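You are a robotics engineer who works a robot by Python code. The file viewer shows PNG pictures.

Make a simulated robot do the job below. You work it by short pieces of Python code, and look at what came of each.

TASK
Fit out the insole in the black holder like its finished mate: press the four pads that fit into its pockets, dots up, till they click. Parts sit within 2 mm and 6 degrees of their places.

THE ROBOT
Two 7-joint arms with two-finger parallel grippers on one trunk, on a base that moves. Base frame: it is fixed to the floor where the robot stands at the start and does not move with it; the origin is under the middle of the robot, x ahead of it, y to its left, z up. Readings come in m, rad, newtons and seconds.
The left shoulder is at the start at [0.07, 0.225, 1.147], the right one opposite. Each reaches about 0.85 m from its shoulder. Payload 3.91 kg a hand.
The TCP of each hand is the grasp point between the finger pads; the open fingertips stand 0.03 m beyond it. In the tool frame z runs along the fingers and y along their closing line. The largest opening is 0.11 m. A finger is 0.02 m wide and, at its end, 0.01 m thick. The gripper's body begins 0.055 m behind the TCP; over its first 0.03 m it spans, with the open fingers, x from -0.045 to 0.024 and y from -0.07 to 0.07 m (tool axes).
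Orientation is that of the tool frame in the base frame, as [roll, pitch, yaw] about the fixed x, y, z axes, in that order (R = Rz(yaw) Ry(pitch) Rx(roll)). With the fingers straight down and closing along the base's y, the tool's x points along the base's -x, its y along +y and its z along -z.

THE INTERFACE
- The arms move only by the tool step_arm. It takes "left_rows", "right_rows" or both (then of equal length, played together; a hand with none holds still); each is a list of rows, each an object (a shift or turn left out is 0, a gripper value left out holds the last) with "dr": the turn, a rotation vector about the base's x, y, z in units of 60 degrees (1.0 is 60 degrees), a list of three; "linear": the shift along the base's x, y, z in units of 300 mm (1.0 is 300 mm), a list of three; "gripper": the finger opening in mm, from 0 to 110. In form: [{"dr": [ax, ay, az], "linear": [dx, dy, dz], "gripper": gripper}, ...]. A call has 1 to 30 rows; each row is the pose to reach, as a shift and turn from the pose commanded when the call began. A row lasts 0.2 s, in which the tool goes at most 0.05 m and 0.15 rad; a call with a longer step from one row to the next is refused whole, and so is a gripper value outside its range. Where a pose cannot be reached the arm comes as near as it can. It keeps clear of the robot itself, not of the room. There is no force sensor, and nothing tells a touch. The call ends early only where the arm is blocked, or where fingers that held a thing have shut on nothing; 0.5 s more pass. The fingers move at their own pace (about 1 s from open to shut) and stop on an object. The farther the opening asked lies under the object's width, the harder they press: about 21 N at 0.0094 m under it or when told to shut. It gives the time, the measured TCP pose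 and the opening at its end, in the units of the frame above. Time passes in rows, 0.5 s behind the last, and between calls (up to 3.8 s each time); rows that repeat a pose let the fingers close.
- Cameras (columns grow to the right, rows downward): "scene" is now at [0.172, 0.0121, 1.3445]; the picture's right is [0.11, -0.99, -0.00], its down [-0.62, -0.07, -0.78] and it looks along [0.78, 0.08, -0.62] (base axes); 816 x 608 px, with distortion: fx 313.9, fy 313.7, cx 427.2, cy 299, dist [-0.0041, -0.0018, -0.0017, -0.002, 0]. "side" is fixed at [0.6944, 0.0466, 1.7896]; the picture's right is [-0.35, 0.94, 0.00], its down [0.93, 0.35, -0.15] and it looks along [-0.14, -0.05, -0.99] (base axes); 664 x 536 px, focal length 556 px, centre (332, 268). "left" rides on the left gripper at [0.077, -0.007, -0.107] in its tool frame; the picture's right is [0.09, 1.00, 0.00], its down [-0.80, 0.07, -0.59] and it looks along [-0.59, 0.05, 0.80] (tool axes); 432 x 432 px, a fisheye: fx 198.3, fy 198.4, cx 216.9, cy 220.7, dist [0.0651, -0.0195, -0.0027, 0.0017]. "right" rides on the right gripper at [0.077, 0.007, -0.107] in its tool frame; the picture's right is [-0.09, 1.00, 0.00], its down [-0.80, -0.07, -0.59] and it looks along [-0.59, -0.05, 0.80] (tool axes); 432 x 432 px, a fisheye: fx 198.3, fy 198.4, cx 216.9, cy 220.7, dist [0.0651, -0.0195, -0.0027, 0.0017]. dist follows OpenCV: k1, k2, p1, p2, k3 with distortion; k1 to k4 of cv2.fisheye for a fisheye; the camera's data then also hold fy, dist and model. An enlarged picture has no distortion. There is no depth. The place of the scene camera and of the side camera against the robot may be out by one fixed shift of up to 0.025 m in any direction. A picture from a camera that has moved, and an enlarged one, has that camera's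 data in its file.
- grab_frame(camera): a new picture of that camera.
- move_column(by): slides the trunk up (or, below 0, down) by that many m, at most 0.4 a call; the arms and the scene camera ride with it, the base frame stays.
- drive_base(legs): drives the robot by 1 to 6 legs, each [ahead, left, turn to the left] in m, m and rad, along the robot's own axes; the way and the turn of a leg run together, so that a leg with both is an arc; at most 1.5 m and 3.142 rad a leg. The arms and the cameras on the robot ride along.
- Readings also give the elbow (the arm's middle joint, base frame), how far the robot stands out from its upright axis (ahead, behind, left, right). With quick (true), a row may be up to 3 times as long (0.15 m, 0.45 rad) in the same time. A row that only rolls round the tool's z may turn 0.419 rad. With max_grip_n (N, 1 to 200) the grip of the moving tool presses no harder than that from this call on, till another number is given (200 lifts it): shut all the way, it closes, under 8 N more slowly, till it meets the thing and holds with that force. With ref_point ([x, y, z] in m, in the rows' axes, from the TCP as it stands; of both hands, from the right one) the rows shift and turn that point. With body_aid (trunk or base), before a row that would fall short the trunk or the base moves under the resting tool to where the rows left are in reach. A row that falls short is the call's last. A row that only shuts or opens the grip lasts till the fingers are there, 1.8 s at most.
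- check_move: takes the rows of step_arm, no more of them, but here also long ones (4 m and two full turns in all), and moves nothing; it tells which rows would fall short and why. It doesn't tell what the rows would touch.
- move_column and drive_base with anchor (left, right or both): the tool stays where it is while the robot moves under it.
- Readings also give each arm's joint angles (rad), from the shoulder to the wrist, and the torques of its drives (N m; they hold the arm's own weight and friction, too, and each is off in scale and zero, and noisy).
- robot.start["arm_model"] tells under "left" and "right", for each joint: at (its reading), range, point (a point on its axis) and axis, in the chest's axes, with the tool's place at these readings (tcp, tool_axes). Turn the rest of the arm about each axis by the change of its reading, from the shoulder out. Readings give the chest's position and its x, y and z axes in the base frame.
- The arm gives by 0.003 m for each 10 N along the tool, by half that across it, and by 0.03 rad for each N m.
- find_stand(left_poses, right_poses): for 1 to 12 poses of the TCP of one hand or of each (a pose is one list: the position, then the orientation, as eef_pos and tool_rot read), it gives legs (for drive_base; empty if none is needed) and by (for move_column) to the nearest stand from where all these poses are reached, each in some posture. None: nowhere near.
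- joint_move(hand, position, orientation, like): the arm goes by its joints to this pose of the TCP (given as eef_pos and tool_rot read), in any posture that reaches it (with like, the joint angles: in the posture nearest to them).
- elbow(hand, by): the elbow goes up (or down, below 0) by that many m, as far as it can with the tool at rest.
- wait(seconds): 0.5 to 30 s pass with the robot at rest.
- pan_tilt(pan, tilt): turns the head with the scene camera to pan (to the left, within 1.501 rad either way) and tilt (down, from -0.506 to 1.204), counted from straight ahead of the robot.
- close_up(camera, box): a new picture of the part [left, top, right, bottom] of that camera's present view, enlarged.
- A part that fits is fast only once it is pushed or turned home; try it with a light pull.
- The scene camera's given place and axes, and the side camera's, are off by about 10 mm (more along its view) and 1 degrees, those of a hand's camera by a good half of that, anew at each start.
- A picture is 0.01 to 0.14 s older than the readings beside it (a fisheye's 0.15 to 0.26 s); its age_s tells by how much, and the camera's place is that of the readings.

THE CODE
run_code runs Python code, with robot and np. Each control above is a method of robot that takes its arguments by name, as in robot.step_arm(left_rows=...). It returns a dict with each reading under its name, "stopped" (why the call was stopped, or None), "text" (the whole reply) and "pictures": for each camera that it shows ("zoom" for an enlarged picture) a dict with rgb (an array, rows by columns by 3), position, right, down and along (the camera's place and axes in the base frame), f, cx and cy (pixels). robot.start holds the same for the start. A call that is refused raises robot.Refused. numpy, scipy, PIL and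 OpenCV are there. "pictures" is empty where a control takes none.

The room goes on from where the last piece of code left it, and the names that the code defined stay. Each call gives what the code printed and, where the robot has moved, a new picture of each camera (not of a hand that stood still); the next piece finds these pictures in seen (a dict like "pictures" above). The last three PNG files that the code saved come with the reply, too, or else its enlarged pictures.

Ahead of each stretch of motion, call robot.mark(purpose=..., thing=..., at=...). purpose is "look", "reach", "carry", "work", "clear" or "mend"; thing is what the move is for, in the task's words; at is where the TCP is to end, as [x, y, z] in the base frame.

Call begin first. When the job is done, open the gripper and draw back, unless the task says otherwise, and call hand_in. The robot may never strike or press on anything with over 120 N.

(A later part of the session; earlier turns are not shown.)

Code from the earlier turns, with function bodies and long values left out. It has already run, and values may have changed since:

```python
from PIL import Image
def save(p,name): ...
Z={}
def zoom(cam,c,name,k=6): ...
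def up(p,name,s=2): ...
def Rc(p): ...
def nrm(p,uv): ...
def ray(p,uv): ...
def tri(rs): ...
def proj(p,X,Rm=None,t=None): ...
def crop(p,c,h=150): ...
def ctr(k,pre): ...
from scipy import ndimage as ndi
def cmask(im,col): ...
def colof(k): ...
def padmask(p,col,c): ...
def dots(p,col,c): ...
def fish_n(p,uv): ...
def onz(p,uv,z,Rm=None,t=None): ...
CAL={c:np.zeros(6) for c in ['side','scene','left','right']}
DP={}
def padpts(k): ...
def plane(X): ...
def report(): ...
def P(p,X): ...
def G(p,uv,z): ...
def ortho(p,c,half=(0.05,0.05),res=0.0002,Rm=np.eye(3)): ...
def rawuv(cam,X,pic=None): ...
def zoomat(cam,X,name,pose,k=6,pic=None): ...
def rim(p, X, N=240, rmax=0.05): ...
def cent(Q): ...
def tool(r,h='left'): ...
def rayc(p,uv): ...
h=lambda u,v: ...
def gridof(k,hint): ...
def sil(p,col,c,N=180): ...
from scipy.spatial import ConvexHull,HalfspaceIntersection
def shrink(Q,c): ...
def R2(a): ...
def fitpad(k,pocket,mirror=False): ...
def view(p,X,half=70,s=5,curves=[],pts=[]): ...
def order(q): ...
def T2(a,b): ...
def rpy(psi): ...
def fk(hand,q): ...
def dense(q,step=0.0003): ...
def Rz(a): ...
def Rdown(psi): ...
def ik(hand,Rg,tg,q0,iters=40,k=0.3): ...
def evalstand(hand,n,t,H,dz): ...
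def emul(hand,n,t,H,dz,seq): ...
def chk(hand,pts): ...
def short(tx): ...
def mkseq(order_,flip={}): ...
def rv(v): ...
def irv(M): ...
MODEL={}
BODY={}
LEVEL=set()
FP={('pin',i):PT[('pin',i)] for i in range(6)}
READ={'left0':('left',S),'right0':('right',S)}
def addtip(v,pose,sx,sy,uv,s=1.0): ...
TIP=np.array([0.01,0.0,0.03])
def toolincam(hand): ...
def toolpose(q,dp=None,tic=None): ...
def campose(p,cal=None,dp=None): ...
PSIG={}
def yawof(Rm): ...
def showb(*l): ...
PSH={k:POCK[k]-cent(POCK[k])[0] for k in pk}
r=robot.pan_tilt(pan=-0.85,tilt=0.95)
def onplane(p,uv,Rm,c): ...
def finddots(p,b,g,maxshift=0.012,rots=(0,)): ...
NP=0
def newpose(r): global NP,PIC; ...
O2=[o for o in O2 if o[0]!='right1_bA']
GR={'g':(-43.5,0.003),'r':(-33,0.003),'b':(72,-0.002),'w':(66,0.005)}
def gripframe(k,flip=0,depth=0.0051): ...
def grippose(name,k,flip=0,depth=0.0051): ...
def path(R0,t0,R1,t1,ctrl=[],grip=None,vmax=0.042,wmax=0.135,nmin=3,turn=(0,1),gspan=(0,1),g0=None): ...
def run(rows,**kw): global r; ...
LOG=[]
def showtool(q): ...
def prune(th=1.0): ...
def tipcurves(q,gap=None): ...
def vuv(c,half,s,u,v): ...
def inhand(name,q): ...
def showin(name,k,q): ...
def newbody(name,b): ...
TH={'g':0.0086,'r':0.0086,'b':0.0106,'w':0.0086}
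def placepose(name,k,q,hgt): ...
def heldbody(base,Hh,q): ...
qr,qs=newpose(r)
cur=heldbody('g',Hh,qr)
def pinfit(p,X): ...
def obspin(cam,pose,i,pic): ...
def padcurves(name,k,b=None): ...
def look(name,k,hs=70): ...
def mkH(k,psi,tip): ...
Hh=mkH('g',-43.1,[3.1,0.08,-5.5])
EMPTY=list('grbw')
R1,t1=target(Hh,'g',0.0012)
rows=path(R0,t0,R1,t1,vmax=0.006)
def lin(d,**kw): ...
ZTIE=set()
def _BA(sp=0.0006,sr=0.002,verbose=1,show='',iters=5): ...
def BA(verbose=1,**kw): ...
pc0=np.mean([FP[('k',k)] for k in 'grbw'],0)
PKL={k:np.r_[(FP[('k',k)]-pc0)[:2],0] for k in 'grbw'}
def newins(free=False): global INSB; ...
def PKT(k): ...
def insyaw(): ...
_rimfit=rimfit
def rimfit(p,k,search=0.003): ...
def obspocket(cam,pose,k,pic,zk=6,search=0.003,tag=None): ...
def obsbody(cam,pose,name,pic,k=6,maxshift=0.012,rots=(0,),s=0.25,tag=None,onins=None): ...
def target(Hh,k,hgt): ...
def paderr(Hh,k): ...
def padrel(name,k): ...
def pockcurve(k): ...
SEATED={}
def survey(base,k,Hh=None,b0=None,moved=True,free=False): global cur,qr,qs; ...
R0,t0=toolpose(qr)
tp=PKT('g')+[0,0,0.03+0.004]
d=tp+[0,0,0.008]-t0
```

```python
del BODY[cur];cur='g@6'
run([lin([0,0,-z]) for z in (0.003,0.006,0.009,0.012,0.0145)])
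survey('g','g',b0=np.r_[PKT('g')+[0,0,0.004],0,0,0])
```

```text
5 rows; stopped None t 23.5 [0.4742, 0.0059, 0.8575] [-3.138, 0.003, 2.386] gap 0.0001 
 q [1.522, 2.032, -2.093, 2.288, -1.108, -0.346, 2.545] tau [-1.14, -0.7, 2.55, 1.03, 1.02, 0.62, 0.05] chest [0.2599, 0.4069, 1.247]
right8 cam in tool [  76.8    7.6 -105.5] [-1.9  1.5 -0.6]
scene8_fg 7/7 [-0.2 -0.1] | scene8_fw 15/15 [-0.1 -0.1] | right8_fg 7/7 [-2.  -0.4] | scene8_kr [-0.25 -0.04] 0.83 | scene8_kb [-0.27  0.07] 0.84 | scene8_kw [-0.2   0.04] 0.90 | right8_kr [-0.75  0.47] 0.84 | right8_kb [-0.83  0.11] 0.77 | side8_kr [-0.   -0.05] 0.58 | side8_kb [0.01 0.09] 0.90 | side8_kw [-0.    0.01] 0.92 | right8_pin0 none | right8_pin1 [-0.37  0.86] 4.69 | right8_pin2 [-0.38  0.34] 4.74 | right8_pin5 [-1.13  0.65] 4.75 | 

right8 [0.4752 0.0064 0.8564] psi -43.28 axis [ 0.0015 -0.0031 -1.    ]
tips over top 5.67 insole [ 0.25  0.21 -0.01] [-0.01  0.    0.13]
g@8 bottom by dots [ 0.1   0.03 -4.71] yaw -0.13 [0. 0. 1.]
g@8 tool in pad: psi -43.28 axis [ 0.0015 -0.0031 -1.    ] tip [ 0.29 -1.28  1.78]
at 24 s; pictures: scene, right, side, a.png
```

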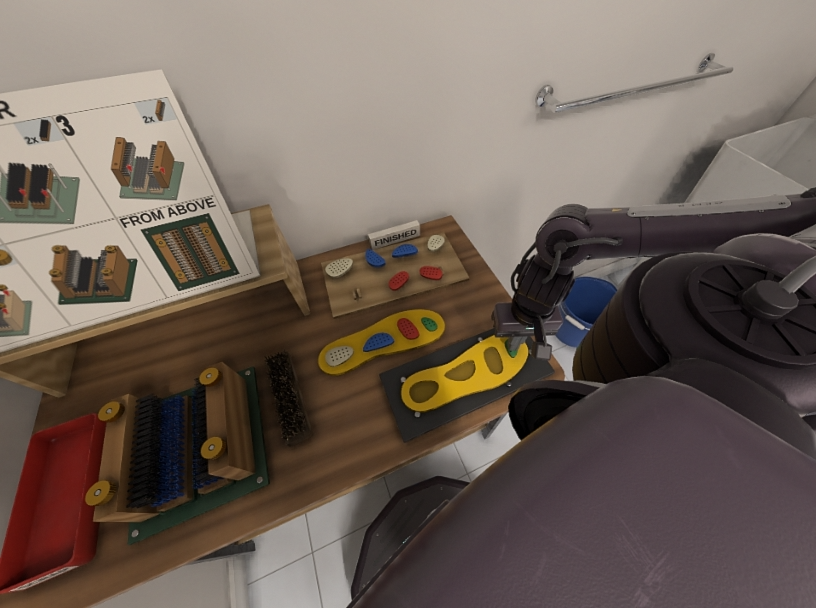

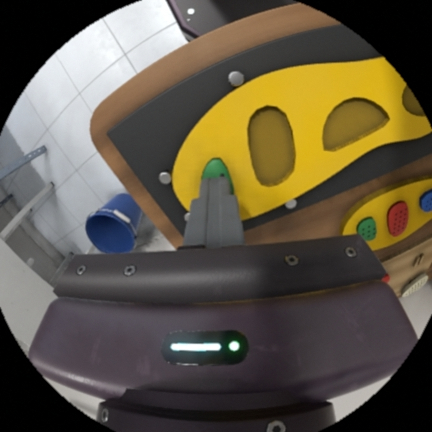

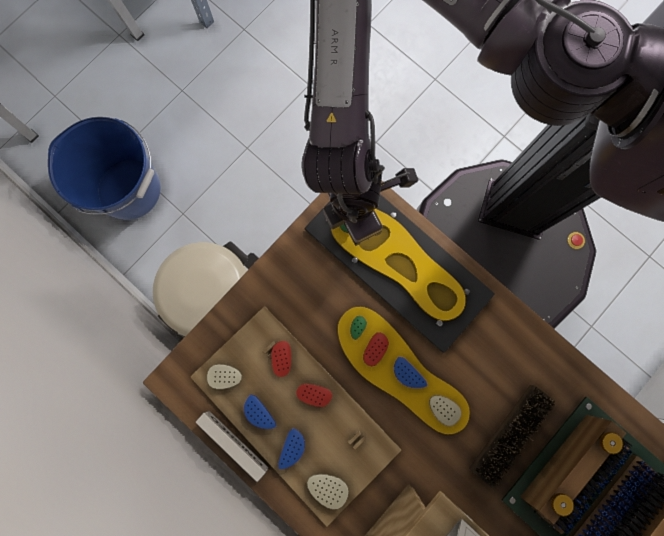

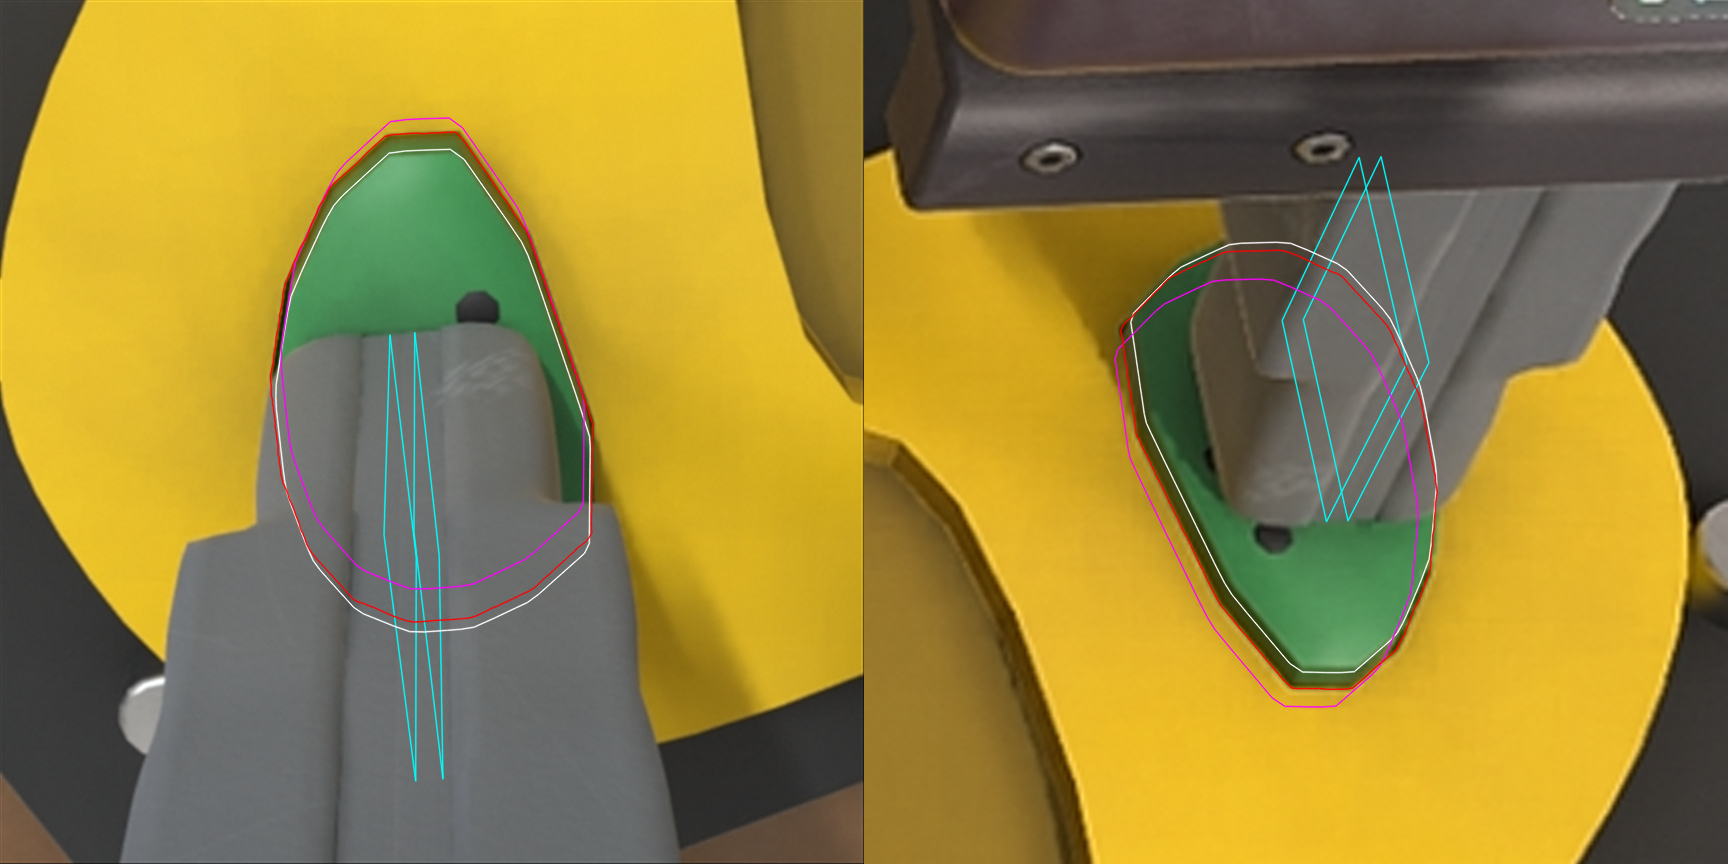

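```python
def force(r1,r0):
    q=np.array(r1['right_joint angles']);R_,t_,ax,pt=fk('right',q);J=np.cross(ax,t_+R_[:,2]*0.03-pt)
    dt=np.array(r1['right_joint torques'])-np.array(r0['right_joint torques']);w=1/np.array([.6,.6,.4,.4,.15,.15,.15])
    F=np.linalg.lstsq(J*w[:,None],dt*w,rcond=None)[0];return F@np.array(r1['chest axes'])
print(force(LOG[-1],LOG[-2]))
a=view(Z['side8_g@8'],BODY[cur][:3],90,5,padcurves(cur,'g')[:1]+pockcurve('g'));b=view(Z['side7_g@7'],BODY[cur][:3],90,5,padcurves(cur,'g')[:1]+pockcurve('g'))
Image.fromarray(np.hstack([b,a])).save('a.png')
Image.fromarray(np.vstack([np.hstack([ortho(Z[c+'%d_g@%d'%(i,i)],PKT('g')+[-0.006,0.006,0],(0.018,0.018),0.00007) for i in (6,7,8)]) for c in ('right','scene')])).save('b.png')
```

```text
[  3.3041   3.8689 -23.8448]
at 24 s; pictures: a.png, b.png
```

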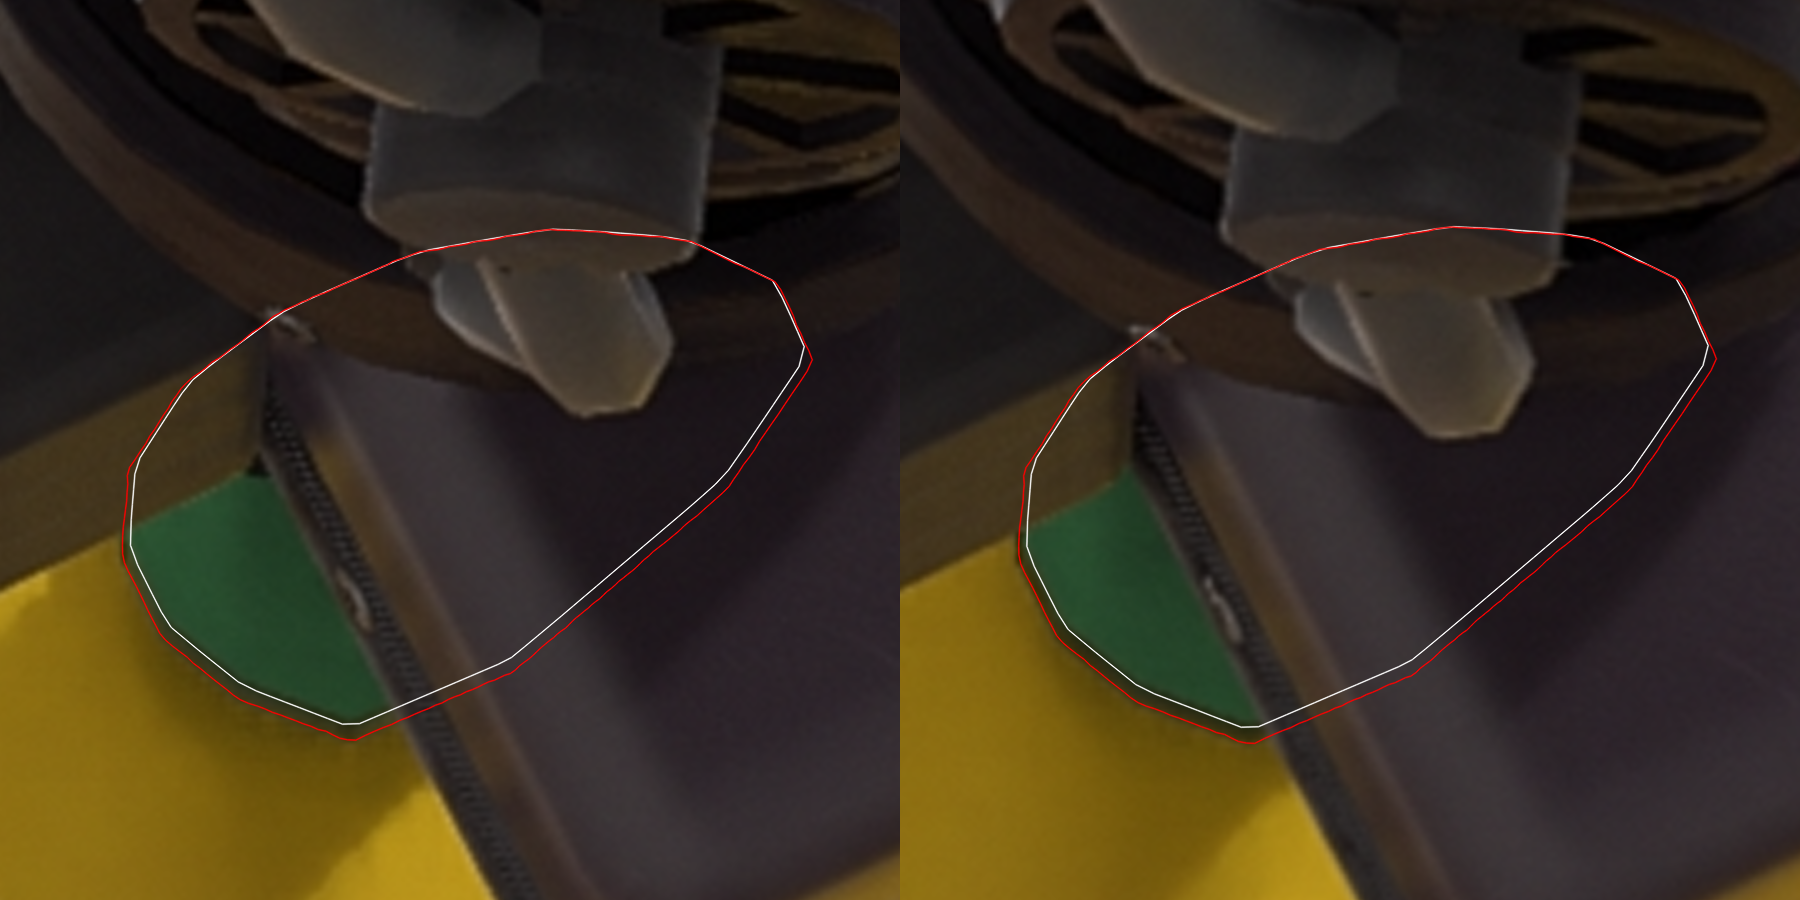

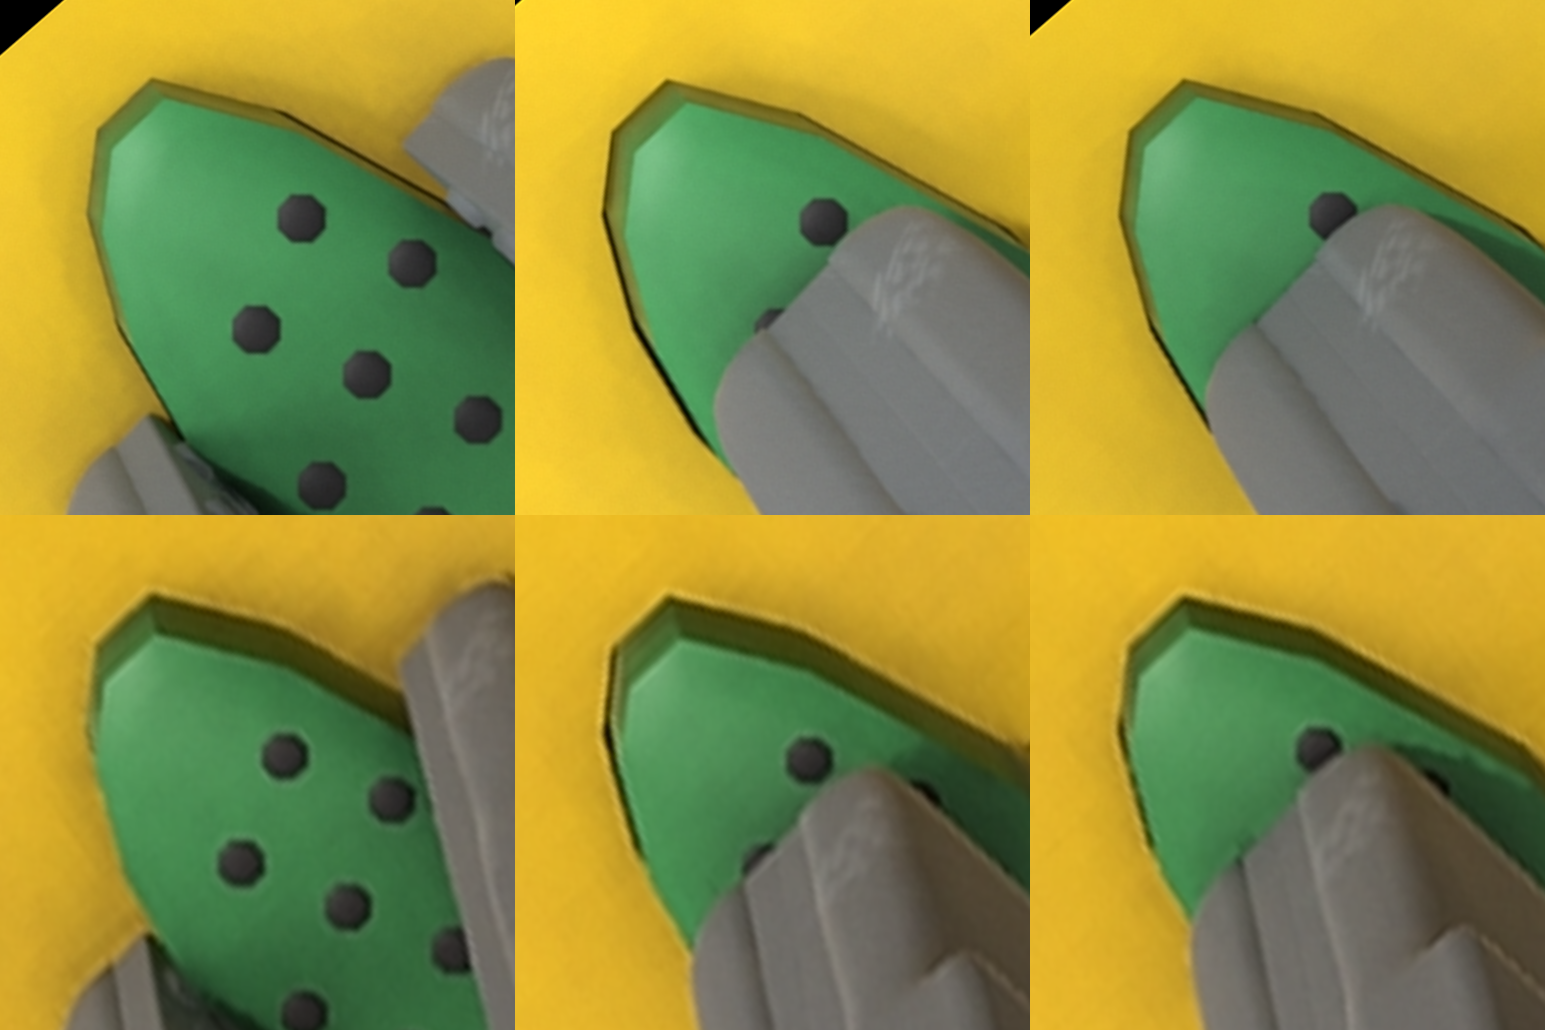

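```python
def o2w(u,v): return PKT('g')+[-0.006-0.018+u*0.00007,0.006+0.018-v*0.00007,0]
for i,a,b in [(6,(301,218),(284,240.5)),(7,(308,221),(294,245)),(8,(303,215),(288,234.5))]:
    X,e=tri([rayc(Z[c+'%d_g@%d'%(i,i)],P(Z[c+'%d_g@%d'%(i,i)],o2w(*uv))) for c,uv in [('right',a),('scene',b)]]);print(i,(X-PKT('g'))*1000,e[0]*1000)
print(MODEL['g']*1000)
del BODY[cur]
run([lin([0,0,-z]) for z in (0.002,0.004)]);print(force(LOG[-1],LOG[-3]))
survey('g','g',b0=np.r_[PKT('g')+[0,0,0.004],0,0,0])
Image.fromarray(np.vstack([np.hstack([ortho(Z[c+'%d_g@%d'%(i,i)],PKT('g')+[-0.006,0.006,0],(0.018,0.018),0.00007) for i in (7,8,9)]) for c in ('right','scene')])).save('a.png')
```

```text
6 [-4.9131 10.7567  6.5564] 0.02703589171257347
7 [-4.2844 10.4219  6.3708] 0.07987190230704963
8 [-4.5557 10.6968  5.6577] 0.01235699817326776
[[ -4.5048  10.4173   0.    ]
 [ -7.5211   3.0077   0.    ]
 [  2.9048   7.401    0.    ]
 [ -0.1115  -0.0086   0.    ]
 [ -3.1277  -7.4182   0.    ]
 [  7.2981  -3.0249   0.    ]
 [  4.2819 -10.4345   0.    ]]
2 rows; stopped None t 24.1 [0.4741, 0.0061, 0.8575] [-3.137, 0.005, 2.386] gap 0.0001 
 q [1.518, 2.028, -2.093, 2.286, -1.105, -0.349, 2.545] tau [-2.24, -1.3, -1.16, 0.96, 1.36, 1.35, 0.05] chest [0.2586, 0.4084, 1.2467]
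[  3.8534   7.3049 -39.8494]
right9 cam in tool [  77.1    7.7 -106.4] [-1.1 -0.2 -1.6]
scene9_fg 7/7 [ 0.  -0.1] | scene9_fw 15/15 [-0. -0.] | right9_fg 7/7 [-0.7  0.6] | scene9_kr [-0.09 -0.14] 0.85 | scene9_kb [-0.2   0.06] 0.81 | scene9_kw [-0.16 -0.05] 0.90 | right9_kr [-0.27  0.58] 0.91 | right9_kb [-0.32  0.82] 0.71 | side9_kr [ 0.03 -0.07] 0.58 | side9_kb [0.02 0.07] 0.89 | side9_kw [-0. -0.] 0.92 | right9_pin0 none | right9_pin1 [-0.23  0.3 ] 4.75 | right9_pin2 [-0.4   0.56] 4.77 | right9_pin5 [-0.18  0.65] 4.79 | 

right9 [0.475  0.0065 0.8565] psi -43.29 axis [ 0.0031 -0.0062 -1.    ]
tips over top 5.66 insole [ 0.23  0.22 -0.02] [-0.02  0.01  0.14]
g@9 bottom by dots [ 0.06  0.03 -4.71] yaw -0.14 [0. 0. 1.]
g@9 tool in pad: psi -43.29 axis [ 0.0031 -0.0062 -1.    ] tip [ 0.24 -1.29  1.77]
at 24 s; pictures: scene, side, a.png
```

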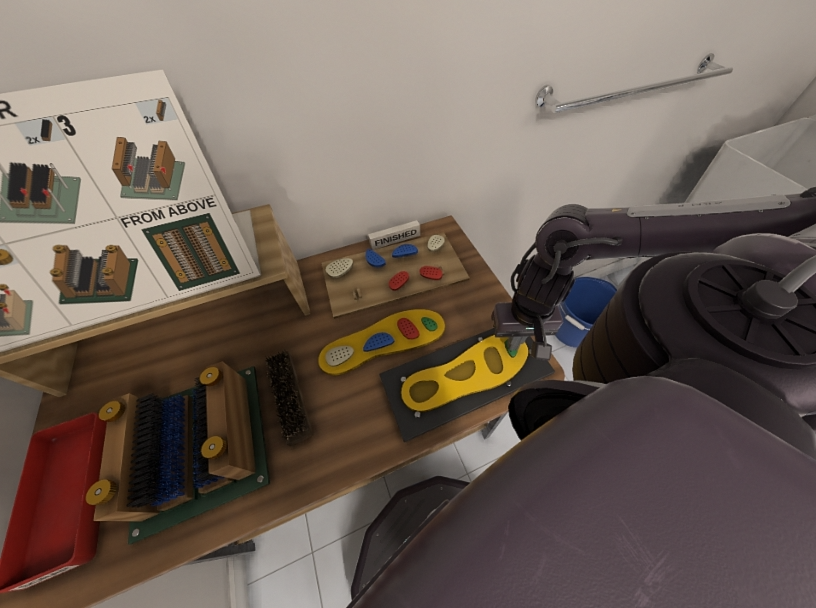

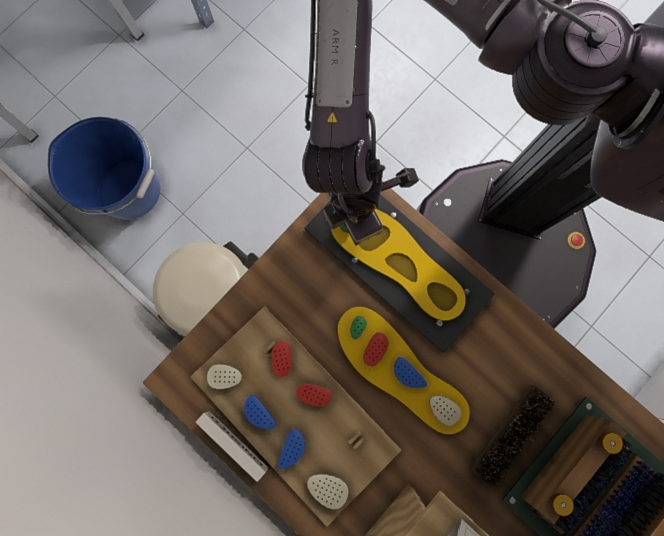

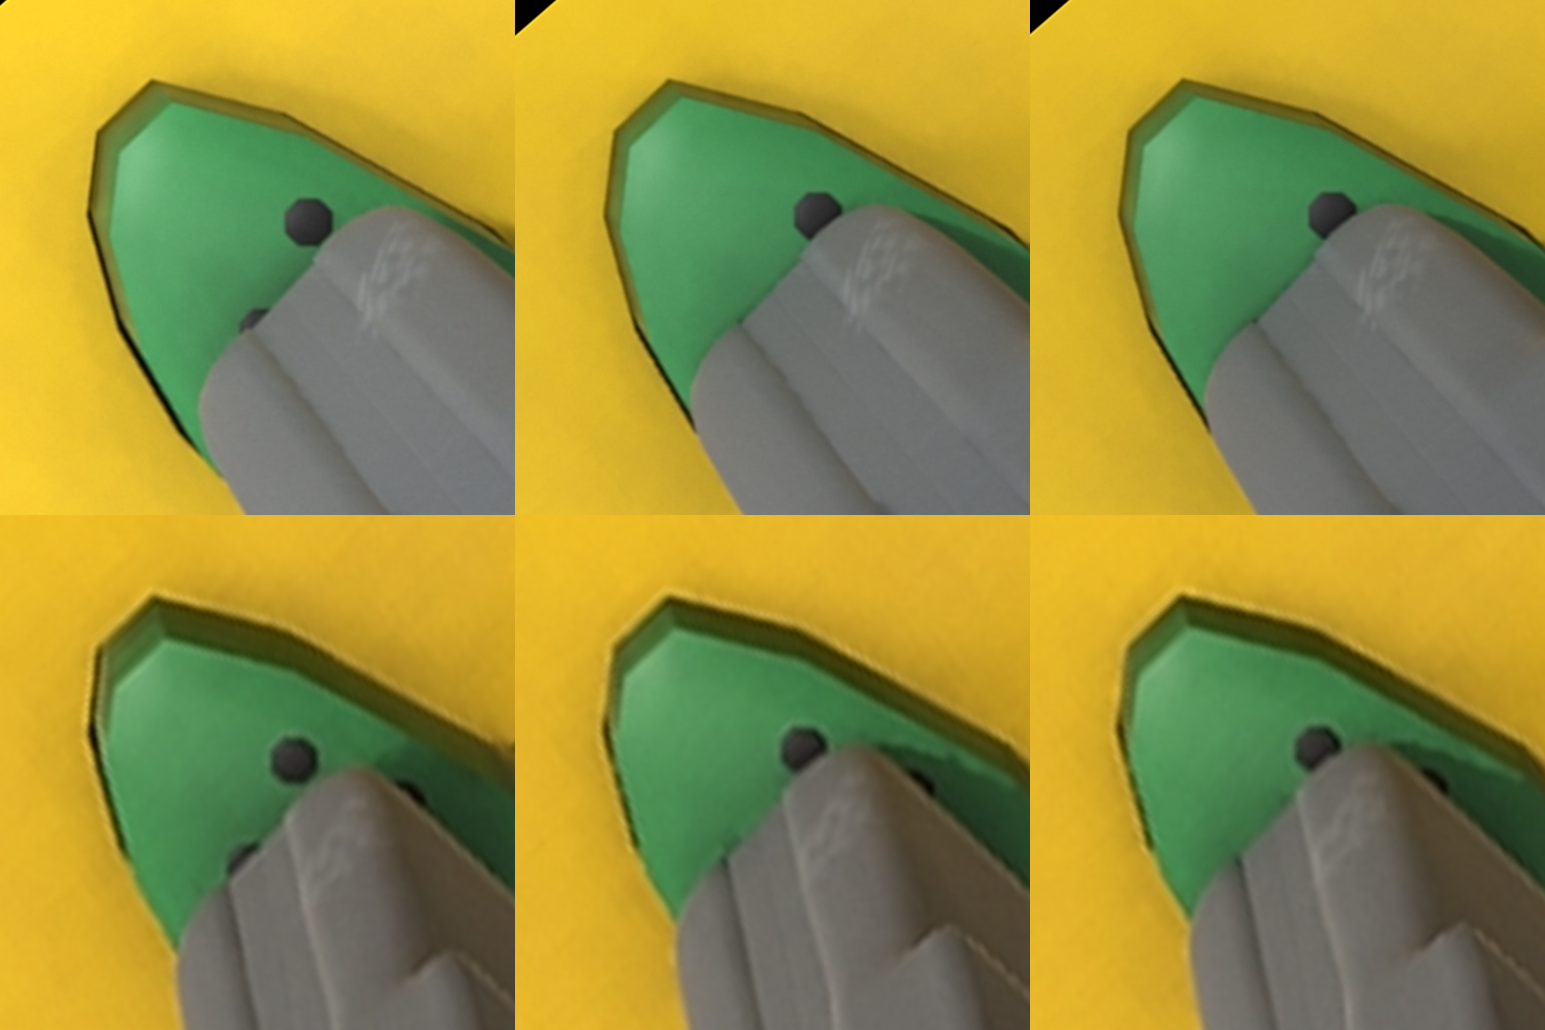

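```python
del BODY[cur]
# commanded tips are now about 7.3 mm under the insole's top; go to +9 mm, open, then down to +0.8 mm
u=np.r_[R2(np.radians(-43.3))@[0.003,0],0]
rows=[lin([0,0,0.007]),lin([0,0,0.014]),lin(u*0.5+[0,0,0.016],gripper=32),lin(u*0.5+[0,0,0.016],gripper=32),lin(u*0.5+[0,0,0.016]),lin(u+[0,0,0.016])]
run(rows,max_grip_n=200)
survey('g','g',b0=np.r_[PKT('g')+[0,0,0.005],0,0,0])
```

```text
6 rows; stopped None t 25.7 [0.4759, 0.0054, 0.8602] [-3.138, 0.001, 2.384] gap 0.032 
 q [1.536, 2.044, -2.079, 2.3, -1.141, -0.34, 2.553] tau [0.72, 0.84, 6.15, 1.71, -0.06, -0.08, -0.02] chest [0.2619, 0.4058, 1.2458]
right10 cam in tool [  76.9    6.8 -107.8] [ 0.1 -0.1 -1.7]
right10_g@10 7/7 [-0.1 -0.3] | scene10_fg 7/7 [ 0.1 -0. ] | scene10_fw 15/15 [ 0.1 -0. ] | scene10_g@10 7/7 [ 0.4 -0. ] | right10_fg 7/7 [-0.1 -0.5] | scene10_kr [0.24 0.06] 0.87 | scene10_kb [0.32 0.13] 0.83 | scene10_kw [0.26 0.06] 0.88 | right10_kr [-0.22 -0.31] 0.92 | right10_kb [-0.17 -0.21] 0.75 | side10_kr [0.21 0.12] 0.58 | side10_kb [0.2  0.19] 0.93 | side10_kw [0.19 0.18] 0.92 | right10_pin0 none | right10_pin1 [-0.46 -0.49] 4.75 | right10_pin2 [-0.43 -0.51] 4.76 | right10_pin5 [-0.52 -0.45] 4.8 | 

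right10 [0.4765 0.0058 0.8608] psi -43.32 axis [-0.0022 -0.0037 -1.    ]
tips over top 10.02 insole [ 0.44  0.39 -0.  ] [-0.    0.    0.14]
g@10 bottom by dots [ 0.02  0.14 -3.25] yaw -0.19 [ 0.0021 -0.002   1.    ]
g@10 tool in pad: psi -43.28 axis [-0.0001 -0.0058 -1.    ] tip [ 1.6  -1.09  4.67]
at 26 s; pictures: scene, right, side, a.png
```

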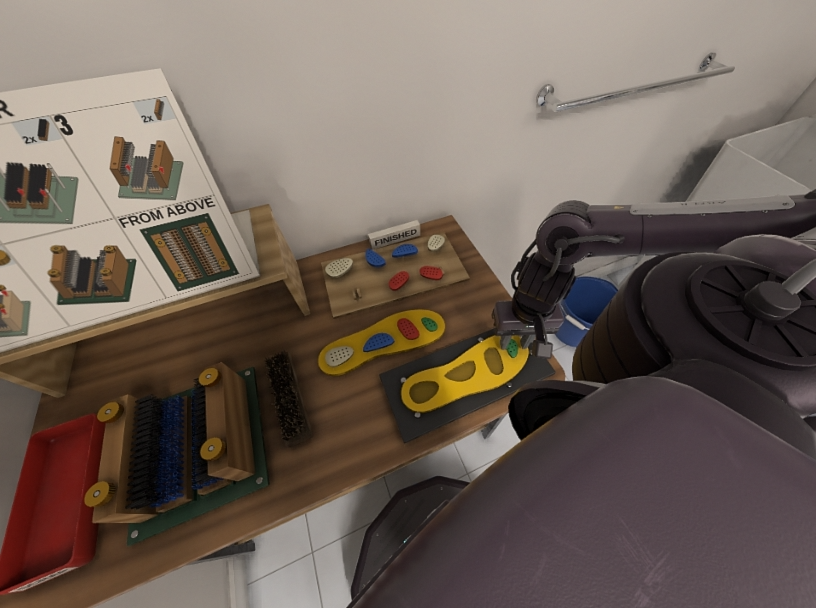

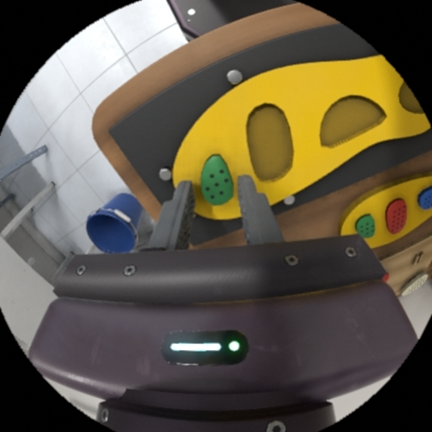

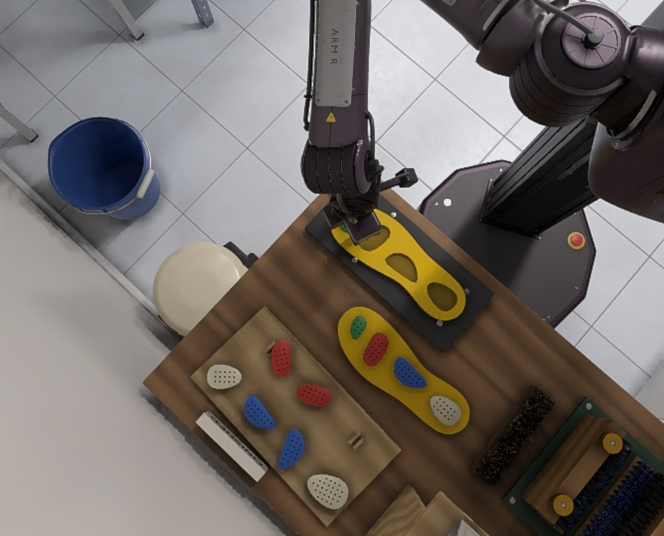

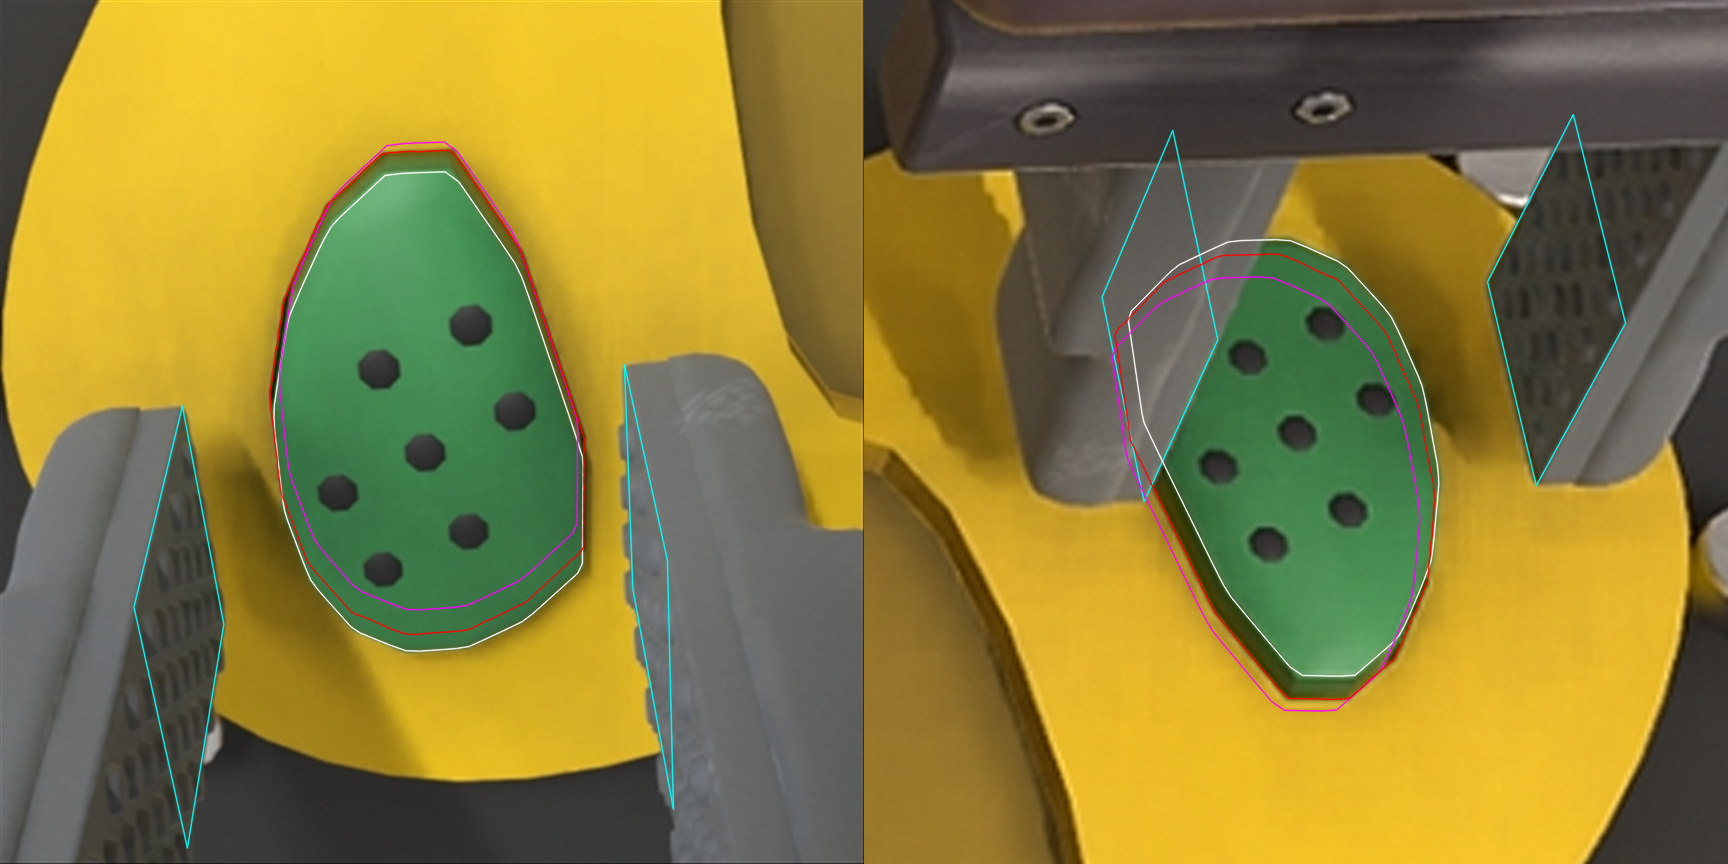

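```python
def finheight(k,views):
    b=BODY['f'+k];Rb=rv(b[3:]);o={'g':(-0.05,0.1),'r':(-0.98,-0.49),'b':(-2.25,-2.5),'w':(-0.06,2.93)}[k]
    if k=='g': o=(0.1,-0.05)
    Q=PSH[k][ConvexHull(PSH[k]).vertices];q=dense((Q*[1,-1])@R2(np.radians(157.85)).T+np.array(o)*1e-3,0.0007);tg=np.roll(q,-2,0)-np.roll(q,2,0);nn=np.c_[tg[:,1],-tg[:,0]];nn/=np.linalg.norm(nn,axis=1)[:,None]
    for v in views:
        p=Z[v];d=((campose(p)[1]-b[:3])@Rb)[:2];m=nn@d/np.linalg.norm(d)>0.75;hs=np.arange(0.002,0.009,0.00005)+0.002*(k=='b');Y=p['rgb'][...,1].astype(float)-p['rgb'][...,2]
        if k=='g': Y=p['rgb'][...,0].astype(float)
        if k=='r': Y=p['rgb'][...,1].astype(float)
        pr=[ndi.map_coordinates(Y,P(p,np.c_[q[m],np.full(m.sum(),-z)]@Rb.T+b[:3]).T[::-1],order=1).mean() for z in hs]
        print(k,v,round(hs[ndi.gaussian_filter1d(np.array(pr),2,order=1).argmax()]*1000,2),end=' | ')
for k in 'grb': finheight(k,['c_f'+k,'l0_f'+k,'scene1_f'+k])
print()
R0,t0=toolpose(qr);t1=PKT('g')+Rz(-43.3)@[0.003,0.0001,0]+[0,0,0.03+0.0018];d=t1-t0;print(d)
run([lin(d*[.7,.7,.35]),lin(d*[1,1,.75]),lin(d),lin(d,gripper=0)],max_grip_n=4)
survey('g','g')
```

```text
g c_fg 5.35 | g l0_fg 5.6 | g scene1_fg 5.5 | r c_fr 5.1 | r l0_fr 5.15 | r scene1_fr 5.35 | b c_fb 7.1 | b l0_fb 6.8 | b scene1_fb 6.95 | 
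[ 0.0017 -0.0003 -0.0082]
4 rows; stopped None t 28.0 [0.4775, 0.0062, 0.8525] [-3.137, -0.002, 2.384] gap 0.0246 
 q [1.529, 2.019, -2.105, 2.278, -1.108, -0.346, 2.55] tau [0.23, 1.46, 6.26, 2.34, -0.07, -0.03, -0.05] chest [0.262, 0.4058, 1.2458]
right11 cam in tool [  75.7    7.3 -107.2] [ 0.7  0.4 -1.9]
right11_g@11 7/7 [0.2 0.3] | scene11_fg 7/7 [-0.   0.1] | scene11_fw 15/15 [0.  0.1] | scene11_g@11 5/7 [0.2 0.2] | right11_fg 7/7 [-0.4 -0.1] | scene11_kr [0.07 0.31] 0.83 | scene11_kb [0.08 0.42] 0.80 | scene11_kw [-0.05  0.36] 0.87 | right11_kr [0.13 0.25] 0.91 | right11_kb [-0.04  0.29] 0.78 | side11_kr [-0.01  0.23] 0.59 | side11_kb [-0.06  0.41] 0.86 | side11_kw [-0.14  0.35] 0.90 | right11_pin0 none | right11_pin1 [-0.15  0.05] 4.72 | right11_pin2 [-0.17 -0.07] 4.76 | right11_pin5 none | 

right11 [0.4787 0.0058 0.8525] psi -43.31 axis [-0.0046 -0.0029 -1.    ]
tips over top 1.72 insole [0.52 0.69 0.04] [-0.    0.    0.23]
g@11 bottom by dots [-0.11  0.38 -2.85] yaw -0.28 [ 0.0092 -0.0059  0.9999]
g@11 tool in pad: psi -43.26 axis [ 0.0046 -0.0088 -1.    ] tip [ 3.55  0.05 -4.  ]
at 28 s; pictures: scene, right, side, a.png
```

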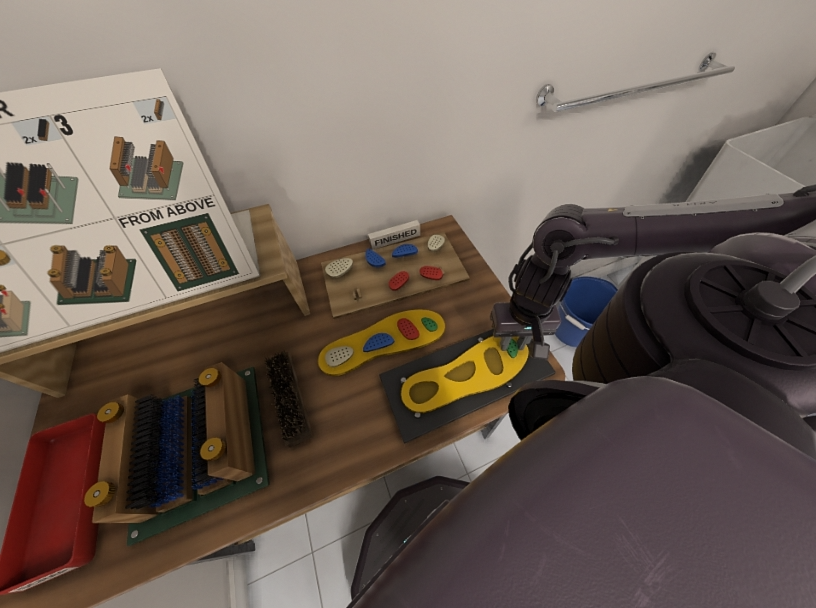

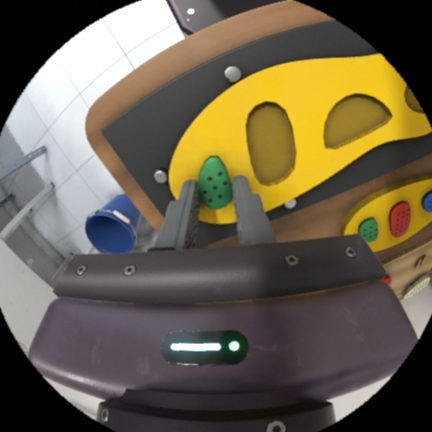

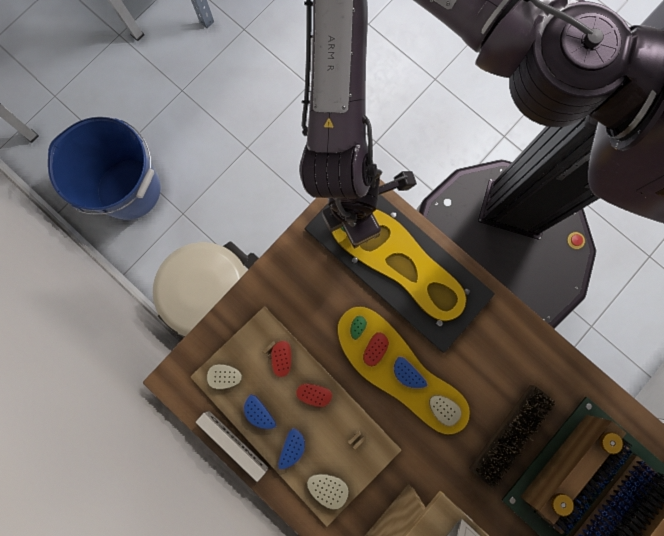

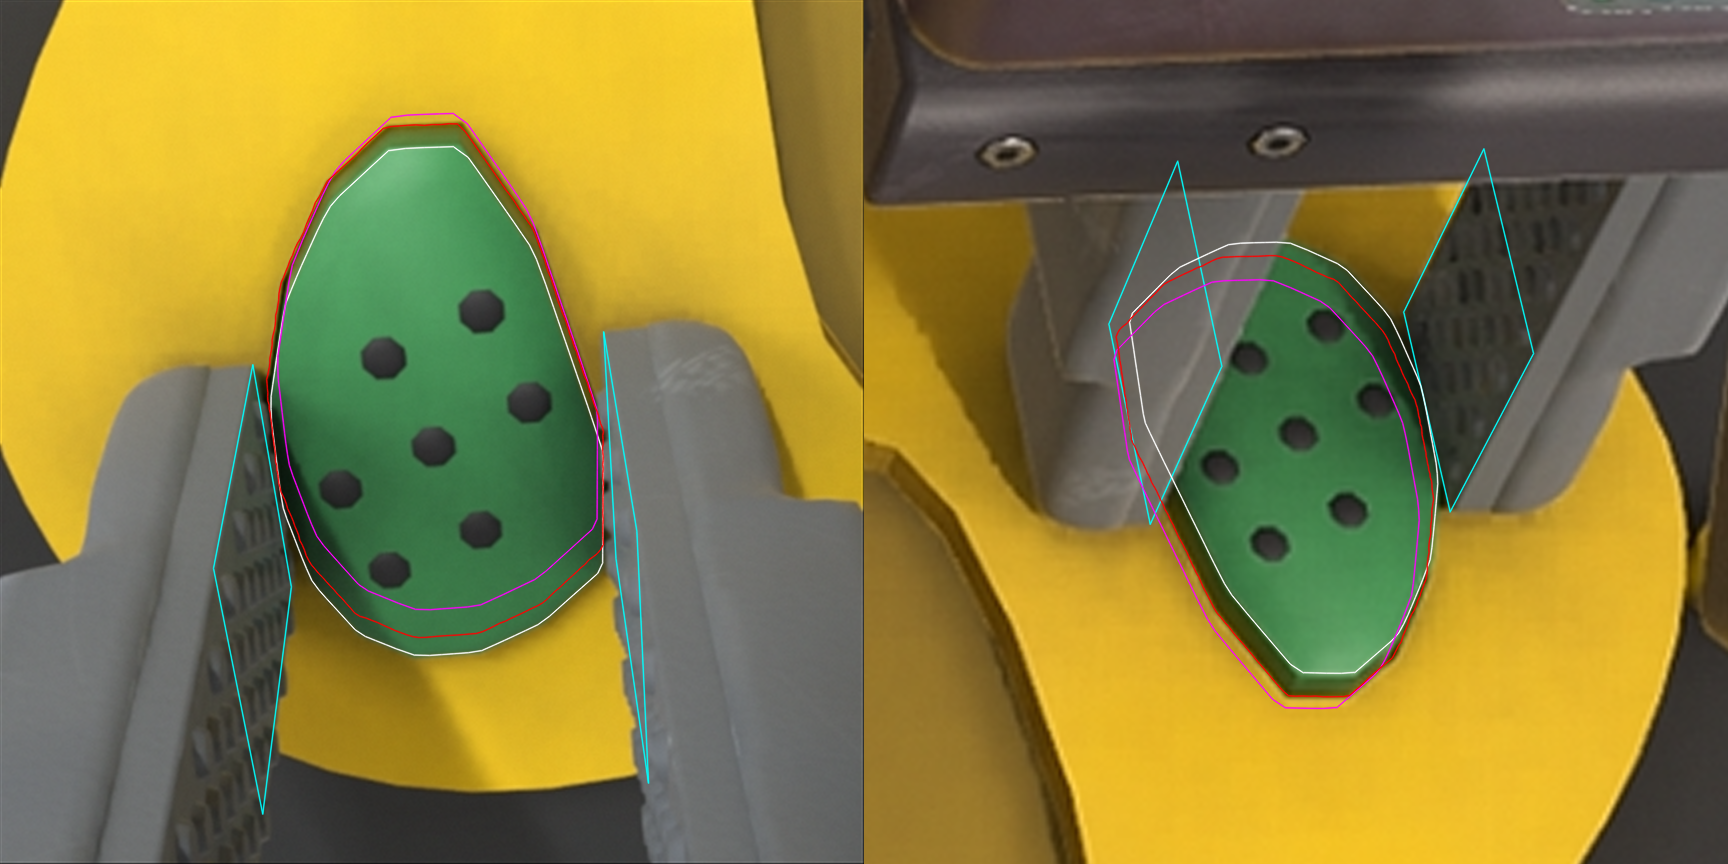

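```python
run([lin([0,0,0.0012]),lin([0,0,0.0025])])
def padrel(name,k):
    b=BODY[name];Ri=rv(BODY[INSB][3:]);Rb=Ri.T@rv(b[3:]);c=(b[:3]-PKT(k))@Ri;print(name,'bottom by dots',np.round((c-Rb[:,2]*TH[k])*1000,2),'dots over top %.2f'%(c[2]*1000),'yaw %.2f'%yawof(Rb),Rb[:,2])
survey('g','g',b0=BODY[cur]+[0,0,0.002,0,0,0],free=True)
```

```text
2 rows; stopped None t 28.7 [0.477, 0.004, 0.8546] [-3.137, -0.002, 2.384] gap 0.0246 
 q [1.529, 2.026, -2.094, 2.283, -1.117, -0.342, 2.55] tau [0.35, 1.06, 6.5, 1.79, -0.14, 0.03, -0.04] chest [0.2619, 0.4058, 1.2458]
right12 cam in tool [  77.2    8.7 -108.7] [ 1.1  2.  -0.8]
right12_g@12 7/7 [-0.6 -0.6] | scene12_fg 7/7 [0. 0.] | scene12_fw 15/15 [0. 0.] | scene12_g@12 5/7 [-0.9 -0.1] | right12_fg 7/7 [2.6 1.4] | scene12_kr [-0.57 -1.  ] 0.56 | scene12_kb [-0.49 -0.62] 0.75 | scene12_kw [-0.55 -0.5 ] 0.79 | right12_kr [ 0.72 -0.31] 0.66 | right12_kb [0.96 1.23] 0.71 | side12_kr [-1.07 -0.36] 0.59 | side12_kb [-0.97 -0.22] 0.88 | side12_kw [-0.8  -0.22] 0.90 | right12_pin0 none | right12_pin1 [-0.08 -1.23] 4.79 | right12_pin2 [-0.02  0.28] 4.85 | right12_pin5 none | 
right12_pin1 ('pin', 1) 2.3 | 
right12 [0.4778 0.0056 0.8539] psi -43.35 axis [-0.0065 -0.001  -1.    ]
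tips over top 1.44 insole [-0.19  0.42  1.22] [0.54 2.35 0.21]
g@12 bottom by dots [-0.1   0.46 -3.21] dots over top 5.38 yaw -0.31 [-0.0387  0.0083  0.9992]
g@12 tool in pad: psi -43.25 axis [-0.0042 -0.0023 -1.    ] tip [ 3.49  0.06 -3.95]
at 29 s; pictures: scene, side, a.png
```

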